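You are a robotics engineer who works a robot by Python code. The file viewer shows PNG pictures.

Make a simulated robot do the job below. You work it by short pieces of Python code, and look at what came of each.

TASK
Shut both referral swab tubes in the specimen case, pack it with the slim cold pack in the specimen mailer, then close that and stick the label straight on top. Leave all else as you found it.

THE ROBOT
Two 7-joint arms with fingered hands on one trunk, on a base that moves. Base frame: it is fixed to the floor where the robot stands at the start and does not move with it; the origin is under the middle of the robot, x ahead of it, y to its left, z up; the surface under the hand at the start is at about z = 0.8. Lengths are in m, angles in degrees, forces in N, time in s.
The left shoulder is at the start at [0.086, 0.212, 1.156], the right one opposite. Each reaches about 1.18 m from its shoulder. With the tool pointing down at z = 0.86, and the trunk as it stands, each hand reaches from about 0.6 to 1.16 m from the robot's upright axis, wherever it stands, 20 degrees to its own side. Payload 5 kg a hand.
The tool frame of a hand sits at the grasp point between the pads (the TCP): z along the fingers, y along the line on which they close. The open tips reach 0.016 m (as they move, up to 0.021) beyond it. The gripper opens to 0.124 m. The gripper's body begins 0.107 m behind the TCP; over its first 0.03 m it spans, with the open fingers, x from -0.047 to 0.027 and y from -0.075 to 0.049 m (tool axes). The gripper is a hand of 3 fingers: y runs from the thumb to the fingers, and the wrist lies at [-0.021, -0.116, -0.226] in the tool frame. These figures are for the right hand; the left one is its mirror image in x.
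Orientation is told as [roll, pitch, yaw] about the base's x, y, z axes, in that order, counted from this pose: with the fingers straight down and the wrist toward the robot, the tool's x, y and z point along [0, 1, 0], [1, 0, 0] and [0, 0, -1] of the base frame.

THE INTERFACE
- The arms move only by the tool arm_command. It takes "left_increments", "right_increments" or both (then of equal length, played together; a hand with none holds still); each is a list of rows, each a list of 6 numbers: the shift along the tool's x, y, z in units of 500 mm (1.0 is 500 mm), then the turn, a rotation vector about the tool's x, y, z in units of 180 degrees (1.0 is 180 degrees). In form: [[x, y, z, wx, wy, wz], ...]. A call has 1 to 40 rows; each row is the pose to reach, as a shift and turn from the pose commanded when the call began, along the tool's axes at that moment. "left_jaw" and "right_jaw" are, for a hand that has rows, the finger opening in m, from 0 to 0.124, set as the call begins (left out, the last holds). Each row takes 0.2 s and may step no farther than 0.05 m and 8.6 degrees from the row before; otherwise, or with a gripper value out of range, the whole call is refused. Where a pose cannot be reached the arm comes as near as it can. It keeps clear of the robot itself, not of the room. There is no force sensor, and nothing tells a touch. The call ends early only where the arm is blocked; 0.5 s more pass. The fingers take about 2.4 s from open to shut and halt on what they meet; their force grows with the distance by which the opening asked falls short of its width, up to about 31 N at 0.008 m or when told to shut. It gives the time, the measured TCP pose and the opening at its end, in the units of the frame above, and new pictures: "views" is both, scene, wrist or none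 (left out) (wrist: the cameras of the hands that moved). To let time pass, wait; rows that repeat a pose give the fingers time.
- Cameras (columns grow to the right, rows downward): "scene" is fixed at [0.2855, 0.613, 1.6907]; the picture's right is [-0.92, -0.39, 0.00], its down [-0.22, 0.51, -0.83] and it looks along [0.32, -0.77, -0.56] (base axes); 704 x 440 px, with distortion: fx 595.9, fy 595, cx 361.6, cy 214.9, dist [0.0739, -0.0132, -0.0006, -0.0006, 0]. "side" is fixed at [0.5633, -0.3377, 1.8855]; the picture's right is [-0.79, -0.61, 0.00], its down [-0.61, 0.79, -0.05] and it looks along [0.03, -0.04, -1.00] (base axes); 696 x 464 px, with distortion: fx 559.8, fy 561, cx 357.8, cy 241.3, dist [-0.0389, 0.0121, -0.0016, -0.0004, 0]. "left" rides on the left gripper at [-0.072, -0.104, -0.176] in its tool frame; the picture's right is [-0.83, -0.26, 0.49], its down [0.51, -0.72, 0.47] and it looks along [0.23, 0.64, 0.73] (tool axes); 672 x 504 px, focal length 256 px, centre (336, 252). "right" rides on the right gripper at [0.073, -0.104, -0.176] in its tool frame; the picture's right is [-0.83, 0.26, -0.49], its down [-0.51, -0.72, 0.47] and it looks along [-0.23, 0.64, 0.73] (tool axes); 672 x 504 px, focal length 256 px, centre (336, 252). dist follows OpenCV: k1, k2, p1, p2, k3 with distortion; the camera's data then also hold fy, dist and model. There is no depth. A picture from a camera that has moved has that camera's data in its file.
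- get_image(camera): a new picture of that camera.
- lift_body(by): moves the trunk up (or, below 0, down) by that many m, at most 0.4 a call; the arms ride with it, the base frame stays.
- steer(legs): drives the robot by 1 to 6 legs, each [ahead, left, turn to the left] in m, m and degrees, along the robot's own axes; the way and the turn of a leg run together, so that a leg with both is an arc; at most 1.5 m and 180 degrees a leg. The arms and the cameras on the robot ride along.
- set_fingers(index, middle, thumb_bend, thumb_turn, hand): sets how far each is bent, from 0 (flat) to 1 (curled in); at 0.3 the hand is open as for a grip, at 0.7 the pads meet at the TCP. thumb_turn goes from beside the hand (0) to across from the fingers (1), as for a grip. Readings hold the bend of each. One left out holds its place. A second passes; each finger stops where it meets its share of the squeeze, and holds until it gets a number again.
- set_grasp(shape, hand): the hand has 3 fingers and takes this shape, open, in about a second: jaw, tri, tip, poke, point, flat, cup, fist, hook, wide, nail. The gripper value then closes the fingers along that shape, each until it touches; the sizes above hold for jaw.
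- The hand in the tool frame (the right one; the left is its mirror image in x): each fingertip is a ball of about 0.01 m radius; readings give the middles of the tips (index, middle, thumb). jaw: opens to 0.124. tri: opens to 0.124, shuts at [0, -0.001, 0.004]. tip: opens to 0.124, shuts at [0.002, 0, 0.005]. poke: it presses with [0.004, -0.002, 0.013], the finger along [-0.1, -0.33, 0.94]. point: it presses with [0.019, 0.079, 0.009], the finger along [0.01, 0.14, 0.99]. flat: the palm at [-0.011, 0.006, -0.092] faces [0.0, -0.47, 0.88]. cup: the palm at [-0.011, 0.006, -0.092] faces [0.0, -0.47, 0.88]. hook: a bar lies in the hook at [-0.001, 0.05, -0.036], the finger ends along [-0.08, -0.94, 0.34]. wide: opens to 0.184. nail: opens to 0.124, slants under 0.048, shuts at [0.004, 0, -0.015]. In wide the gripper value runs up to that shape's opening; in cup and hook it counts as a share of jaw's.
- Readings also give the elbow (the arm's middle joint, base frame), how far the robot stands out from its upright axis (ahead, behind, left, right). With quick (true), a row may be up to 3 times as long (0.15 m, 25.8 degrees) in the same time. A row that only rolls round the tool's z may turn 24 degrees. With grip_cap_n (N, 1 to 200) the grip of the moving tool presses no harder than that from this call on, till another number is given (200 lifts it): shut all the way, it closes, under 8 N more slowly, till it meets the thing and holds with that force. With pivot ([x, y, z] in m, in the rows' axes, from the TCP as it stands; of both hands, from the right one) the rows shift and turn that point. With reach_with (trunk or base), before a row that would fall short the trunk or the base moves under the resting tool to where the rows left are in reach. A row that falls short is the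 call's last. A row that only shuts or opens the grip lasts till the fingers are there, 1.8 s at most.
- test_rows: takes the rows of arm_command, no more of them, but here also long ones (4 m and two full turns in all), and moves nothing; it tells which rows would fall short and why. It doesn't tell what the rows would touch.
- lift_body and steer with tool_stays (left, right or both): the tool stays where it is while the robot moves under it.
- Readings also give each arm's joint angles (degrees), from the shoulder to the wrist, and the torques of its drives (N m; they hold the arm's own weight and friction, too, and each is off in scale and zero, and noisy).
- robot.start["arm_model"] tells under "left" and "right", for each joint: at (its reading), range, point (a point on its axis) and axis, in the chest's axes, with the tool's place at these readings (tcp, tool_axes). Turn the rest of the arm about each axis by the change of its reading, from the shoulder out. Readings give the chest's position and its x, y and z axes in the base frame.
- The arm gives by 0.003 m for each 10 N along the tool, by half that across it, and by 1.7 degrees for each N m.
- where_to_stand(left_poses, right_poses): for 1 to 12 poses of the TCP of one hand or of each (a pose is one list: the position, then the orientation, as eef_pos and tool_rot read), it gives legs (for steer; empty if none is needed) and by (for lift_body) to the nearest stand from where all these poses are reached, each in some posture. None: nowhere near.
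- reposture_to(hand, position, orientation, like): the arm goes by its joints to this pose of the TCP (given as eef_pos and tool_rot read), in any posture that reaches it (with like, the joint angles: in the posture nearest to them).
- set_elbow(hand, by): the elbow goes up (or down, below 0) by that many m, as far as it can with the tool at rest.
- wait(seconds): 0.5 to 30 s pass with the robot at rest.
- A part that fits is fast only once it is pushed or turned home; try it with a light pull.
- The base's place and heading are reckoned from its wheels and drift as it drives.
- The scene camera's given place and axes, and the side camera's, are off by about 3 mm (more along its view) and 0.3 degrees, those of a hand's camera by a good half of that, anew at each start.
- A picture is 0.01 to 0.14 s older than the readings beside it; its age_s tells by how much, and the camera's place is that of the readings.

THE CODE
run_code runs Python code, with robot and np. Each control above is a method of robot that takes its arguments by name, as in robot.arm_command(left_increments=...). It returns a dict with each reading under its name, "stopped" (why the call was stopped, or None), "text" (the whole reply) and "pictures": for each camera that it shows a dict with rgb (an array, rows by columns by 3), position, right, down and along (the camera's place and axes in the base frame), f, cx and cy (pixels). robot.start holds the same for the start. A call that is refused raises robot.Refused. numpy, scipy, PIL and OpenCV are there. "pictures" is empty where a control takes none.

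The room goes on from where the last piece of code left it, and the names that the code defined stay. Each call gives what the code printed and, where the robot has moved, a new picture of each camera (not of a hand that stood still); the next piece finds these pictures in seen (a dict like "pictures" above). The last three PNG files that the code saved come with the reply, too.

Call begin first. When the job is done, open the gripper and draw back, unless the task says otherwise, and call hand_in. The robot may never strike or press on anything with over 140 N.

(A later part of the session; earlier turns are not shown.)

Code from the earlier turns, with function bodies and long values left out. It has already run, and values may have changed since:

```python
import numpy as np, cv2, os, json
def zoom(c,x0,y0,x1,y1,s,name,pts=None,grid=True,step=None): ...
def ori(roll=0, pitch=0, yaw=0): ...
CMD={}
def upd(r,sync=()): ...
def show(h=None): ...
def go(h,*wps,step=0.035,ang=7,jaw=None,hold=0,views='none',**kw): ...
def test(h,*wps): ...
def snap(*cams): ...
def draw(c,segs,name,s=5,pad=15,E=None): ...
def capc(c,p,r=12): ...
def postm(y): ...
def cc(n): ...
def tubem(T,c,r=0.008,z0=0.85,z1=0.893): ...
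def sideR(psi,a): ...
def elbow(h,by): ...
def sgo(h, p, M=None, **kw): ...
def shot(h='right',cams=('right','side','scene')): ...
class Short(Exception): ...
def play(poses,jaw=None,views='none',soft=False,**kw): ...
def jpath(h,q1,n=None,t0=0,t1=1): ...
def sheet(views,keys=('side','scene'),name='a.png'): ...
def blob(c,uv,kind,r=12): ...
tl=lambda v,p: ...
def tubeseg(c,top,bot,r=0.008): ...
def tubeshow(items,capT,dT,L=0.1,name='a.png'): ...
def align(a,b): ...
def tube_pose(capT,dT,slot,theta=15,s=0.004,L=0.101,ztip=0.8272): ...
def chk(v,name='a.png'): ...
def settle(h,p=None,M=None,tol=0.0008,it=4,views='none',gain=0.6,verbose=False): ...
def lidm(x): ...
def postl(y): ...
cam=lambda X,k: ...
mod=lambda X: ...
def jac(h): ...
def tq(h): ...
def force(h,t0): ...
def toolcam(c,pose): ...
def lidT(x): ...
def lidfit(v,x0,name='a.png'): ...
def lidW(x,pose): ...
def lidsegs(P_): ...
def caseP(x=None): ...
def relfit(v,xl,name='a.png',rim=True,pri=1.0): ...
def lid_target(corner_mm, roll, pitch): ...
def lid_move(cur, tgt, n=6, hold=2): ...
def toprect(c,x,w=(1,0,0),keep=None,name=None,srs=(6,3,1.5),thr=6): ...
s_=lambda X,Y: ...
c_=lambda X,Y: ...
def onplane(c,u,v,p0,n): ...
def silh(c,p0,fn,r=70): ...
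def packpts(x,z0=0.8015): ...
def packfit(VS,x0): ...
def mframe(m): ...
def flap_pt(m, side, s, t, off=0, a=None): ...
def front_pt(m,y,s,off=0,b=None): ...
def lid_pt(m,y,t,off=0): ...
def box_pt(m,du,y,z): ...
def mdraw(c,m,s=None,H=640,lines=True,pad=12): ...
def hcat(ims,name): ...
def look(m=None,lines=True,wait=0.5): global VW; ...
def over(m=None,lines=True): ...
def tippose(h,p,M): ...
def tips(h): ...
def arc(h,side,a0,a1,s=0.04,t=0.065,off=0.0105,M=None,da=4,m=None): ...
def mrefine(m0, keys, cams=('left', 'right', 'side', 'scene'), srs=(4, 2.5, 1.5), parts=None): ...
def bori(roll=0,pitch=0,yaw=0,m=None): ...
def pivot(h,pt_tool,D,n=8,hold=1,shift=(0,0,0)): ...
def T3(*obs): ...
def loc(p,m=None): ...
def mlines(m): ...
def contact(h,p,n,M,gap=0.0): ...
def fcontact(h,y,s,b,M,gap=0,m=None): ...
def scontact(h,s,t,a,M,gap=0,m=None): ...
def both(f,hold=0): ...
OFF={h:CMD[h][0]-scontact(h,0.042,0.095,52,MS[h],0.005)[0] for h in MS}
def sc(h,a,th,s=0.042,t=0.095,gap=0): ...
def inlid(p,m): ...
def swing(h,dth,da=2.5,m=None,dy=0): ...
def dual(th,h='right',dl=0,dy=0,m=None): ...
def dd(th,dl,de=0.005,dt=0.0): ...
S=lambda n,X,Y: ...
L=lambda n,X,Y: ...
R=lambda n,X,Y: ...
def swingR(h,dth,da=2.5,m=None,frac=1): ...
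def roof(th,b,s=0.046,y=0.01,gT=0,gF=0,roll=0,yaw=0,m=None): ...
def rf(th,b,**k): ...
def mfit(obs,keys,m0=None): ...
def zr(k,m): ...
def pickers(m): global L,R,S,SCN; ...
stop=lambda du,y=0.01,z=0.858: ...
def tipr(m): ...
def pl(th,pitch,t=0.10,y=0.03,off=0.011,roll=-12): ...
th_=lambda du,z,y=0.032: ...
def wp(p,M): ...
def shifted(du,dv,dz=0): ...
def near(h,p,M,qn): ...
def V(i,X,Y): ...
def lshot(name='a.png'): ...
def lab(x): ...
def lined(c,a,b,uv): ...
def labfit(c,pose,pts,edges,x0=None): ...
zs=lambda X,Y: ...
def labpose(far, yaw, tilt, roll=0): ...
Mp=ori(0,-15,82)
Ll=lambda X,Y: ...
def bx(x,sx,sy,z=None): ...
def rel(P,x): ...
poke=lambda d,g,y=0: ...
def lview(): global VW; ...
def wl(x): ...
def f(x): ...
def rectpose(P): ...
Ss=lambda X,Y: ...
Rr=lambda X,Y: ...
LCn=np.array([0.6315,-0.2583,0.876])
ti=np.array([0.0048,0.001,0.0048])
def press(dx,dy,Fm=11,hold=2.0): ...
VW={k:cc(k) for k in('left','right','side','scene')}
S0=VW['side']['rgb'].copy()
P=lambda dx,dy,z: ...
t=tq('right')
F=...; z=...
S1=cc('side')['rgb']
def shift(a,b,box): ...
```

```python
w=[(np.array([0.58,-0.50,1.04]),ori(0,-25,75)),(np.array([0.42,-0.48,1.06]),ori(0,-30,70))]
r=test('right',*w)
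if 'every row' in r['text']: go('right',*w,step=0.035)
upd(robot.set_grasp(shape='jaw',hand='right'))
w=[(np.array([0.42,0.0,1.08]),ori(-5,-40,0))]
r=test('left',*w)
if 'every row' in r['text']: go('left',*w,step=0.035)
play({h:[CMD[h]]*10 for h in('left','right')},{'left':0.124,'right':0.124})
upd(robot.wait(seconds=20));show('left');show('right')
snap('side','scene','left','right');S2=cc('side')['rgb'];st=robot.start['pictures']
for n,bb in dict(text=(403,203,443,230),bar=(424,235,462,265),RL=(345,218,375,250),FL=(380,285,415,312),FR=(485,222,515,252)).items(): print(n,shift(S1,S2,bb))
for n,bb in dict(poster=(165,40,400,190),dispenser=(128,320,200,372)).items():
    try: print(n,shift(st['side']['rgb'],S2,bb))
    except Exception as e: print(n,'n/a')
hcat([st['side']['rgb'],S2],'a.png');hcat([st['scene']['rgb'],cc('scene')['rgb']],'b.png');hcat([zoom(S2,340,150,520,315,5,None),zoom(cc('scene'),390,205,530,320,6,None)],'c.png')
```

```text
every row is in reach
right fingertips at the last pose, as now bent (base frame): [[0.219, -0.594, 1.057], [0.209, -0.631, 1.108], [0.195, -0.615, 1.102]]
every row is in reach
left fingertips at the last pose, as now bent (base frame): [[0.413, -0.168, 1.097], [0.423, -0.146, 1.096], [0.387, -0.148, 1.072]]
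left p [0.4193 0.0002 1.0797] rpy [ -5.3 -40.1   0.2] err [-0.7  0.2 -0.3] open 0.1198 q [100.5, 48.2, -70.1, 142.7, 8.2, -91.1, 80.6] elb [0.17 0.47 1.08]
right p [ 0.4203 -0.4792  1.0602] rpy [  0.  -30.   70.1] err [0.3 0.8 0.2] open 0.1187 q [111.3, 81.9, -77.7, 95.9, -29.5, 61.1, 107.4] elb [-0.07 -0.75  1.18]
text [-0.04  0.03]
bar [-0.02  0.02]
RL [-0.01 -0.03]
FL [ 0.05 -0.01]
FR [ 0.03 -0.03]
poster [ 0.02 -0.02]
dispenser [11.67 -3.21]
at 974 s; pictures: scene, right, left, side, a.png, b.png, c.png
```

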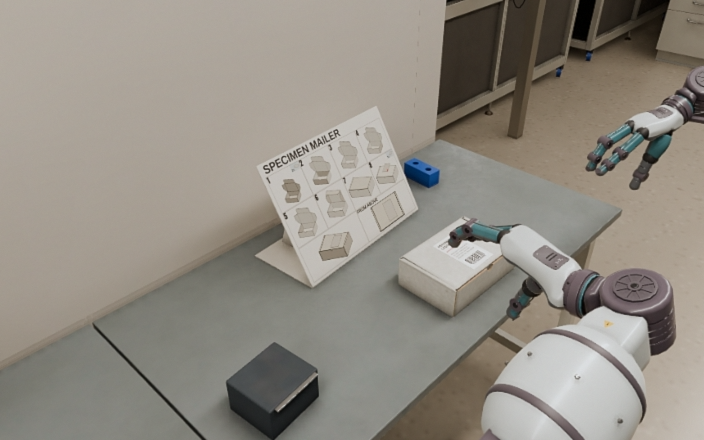

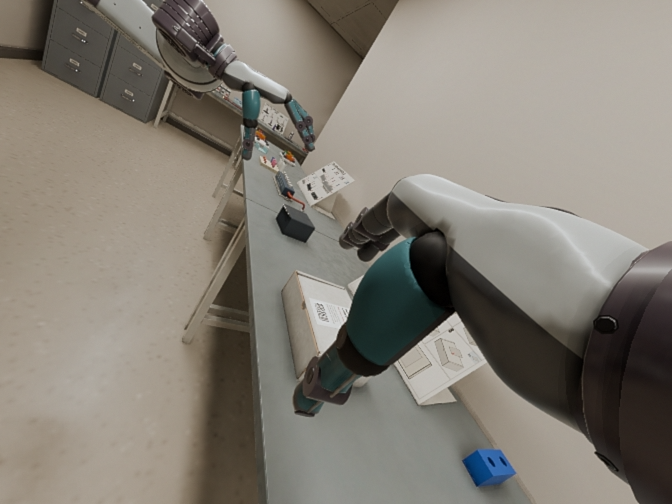

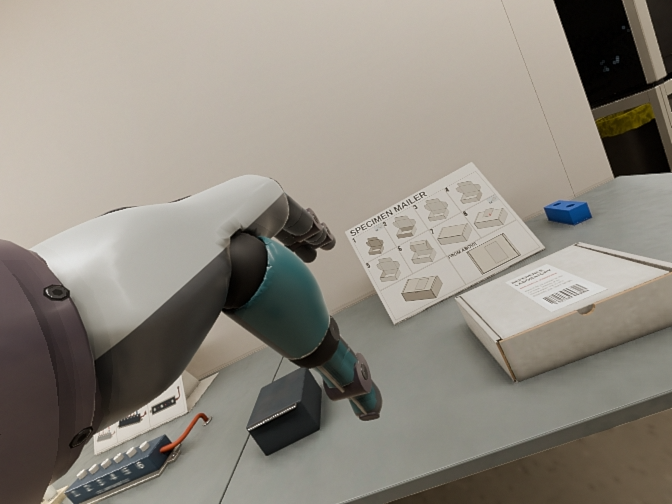

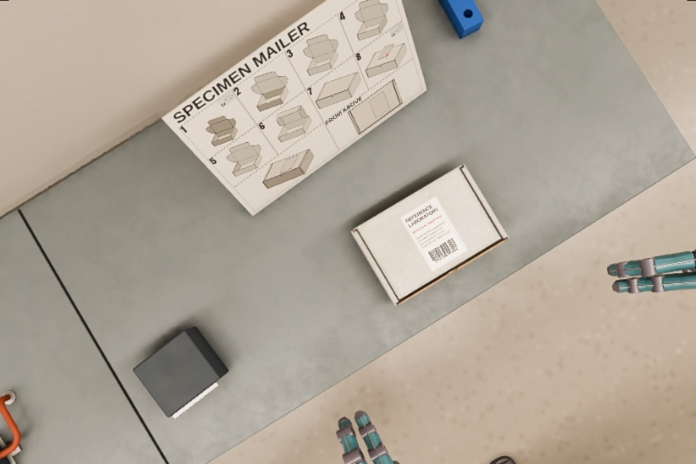

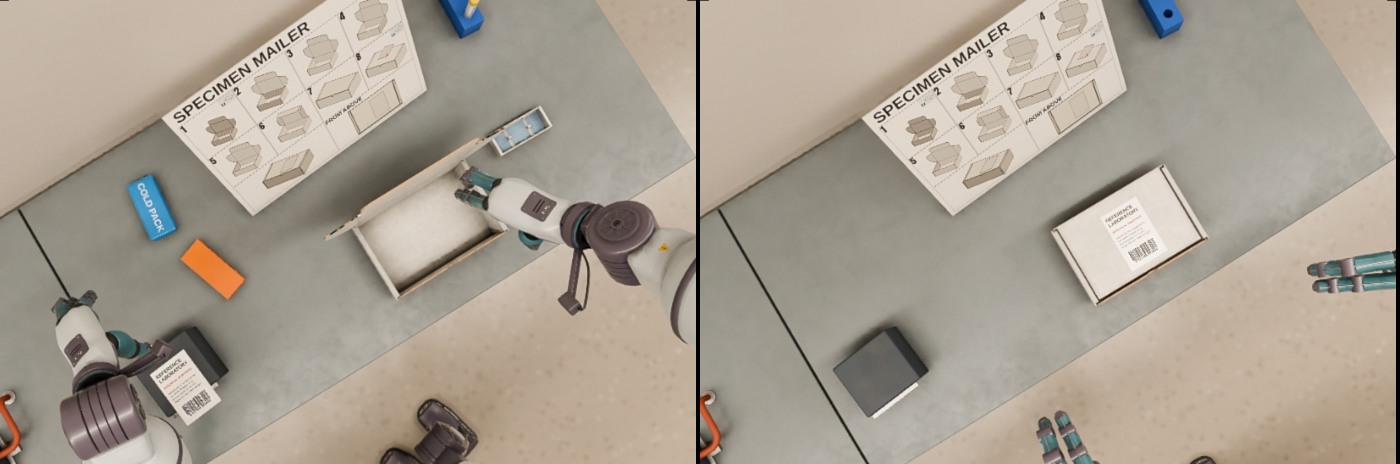

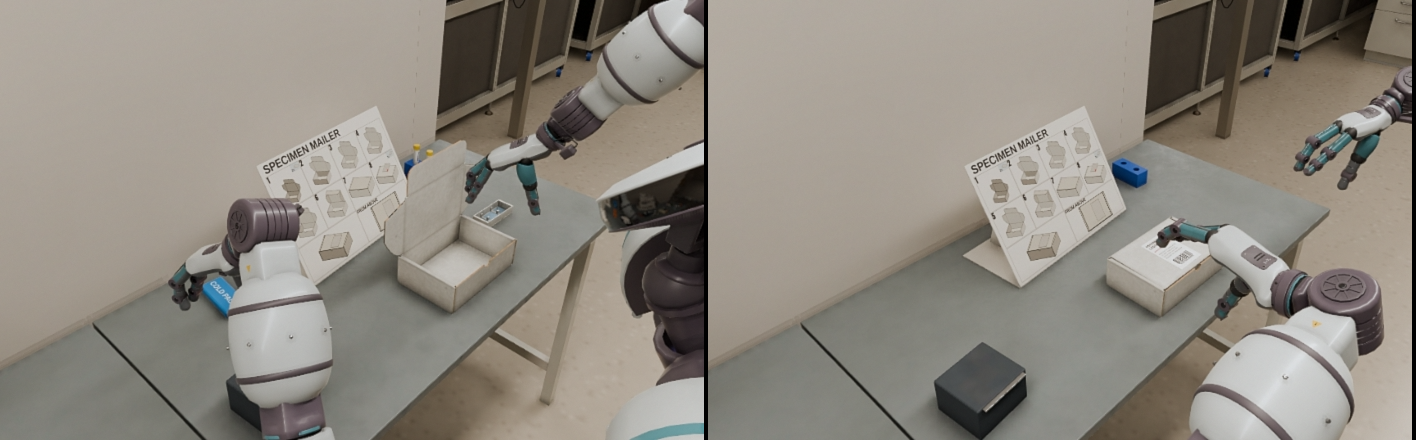

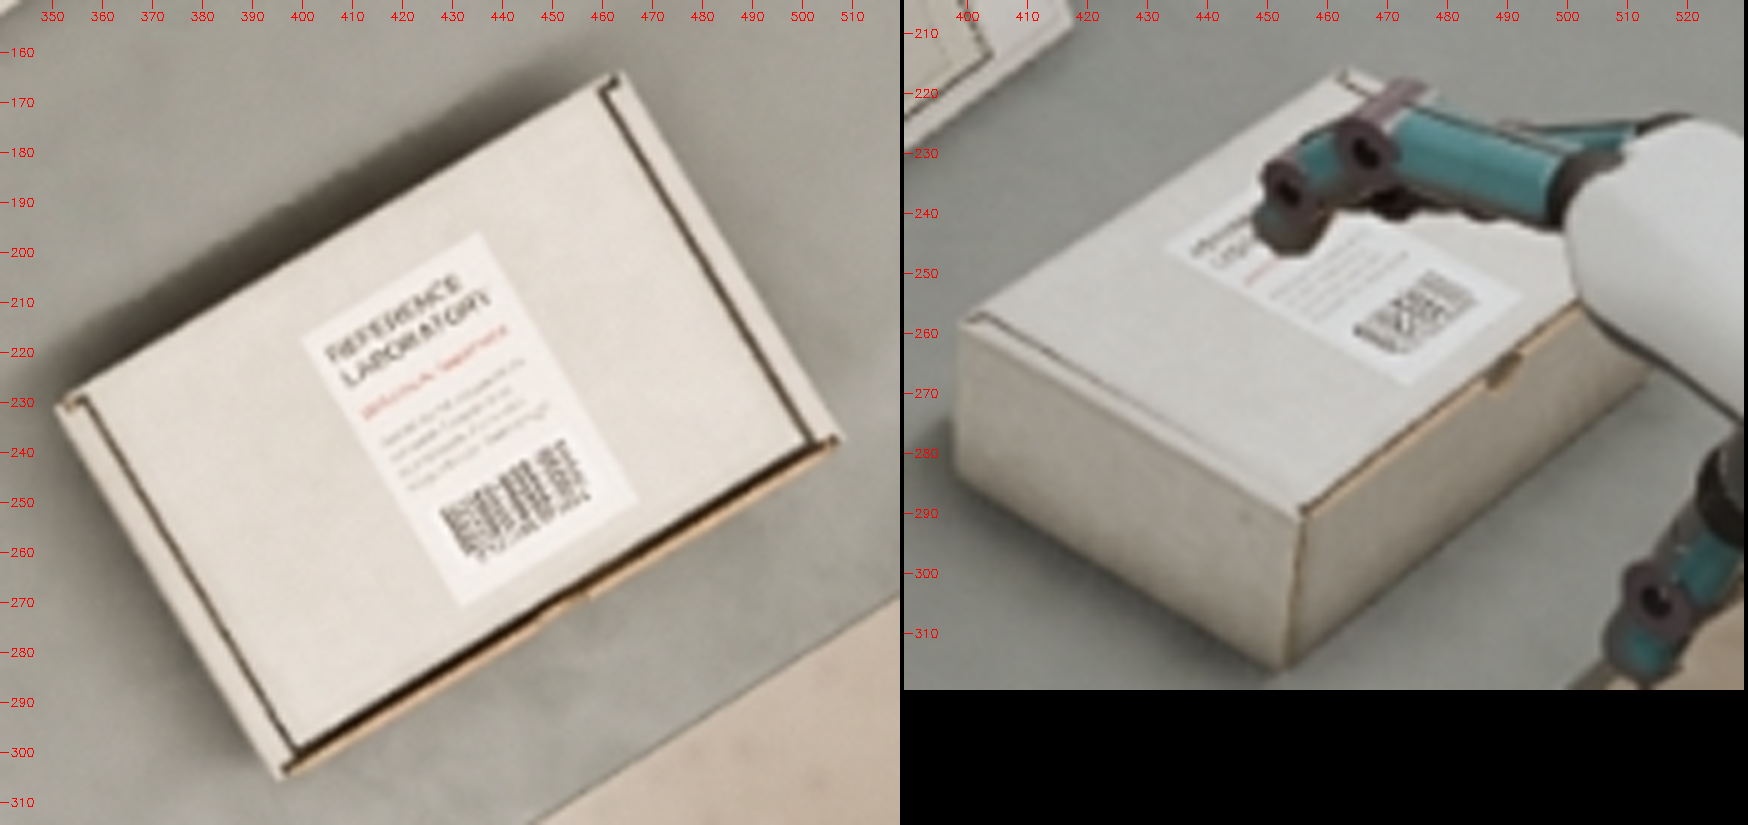

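Request:
hand_in()

```text
Handed in.
```

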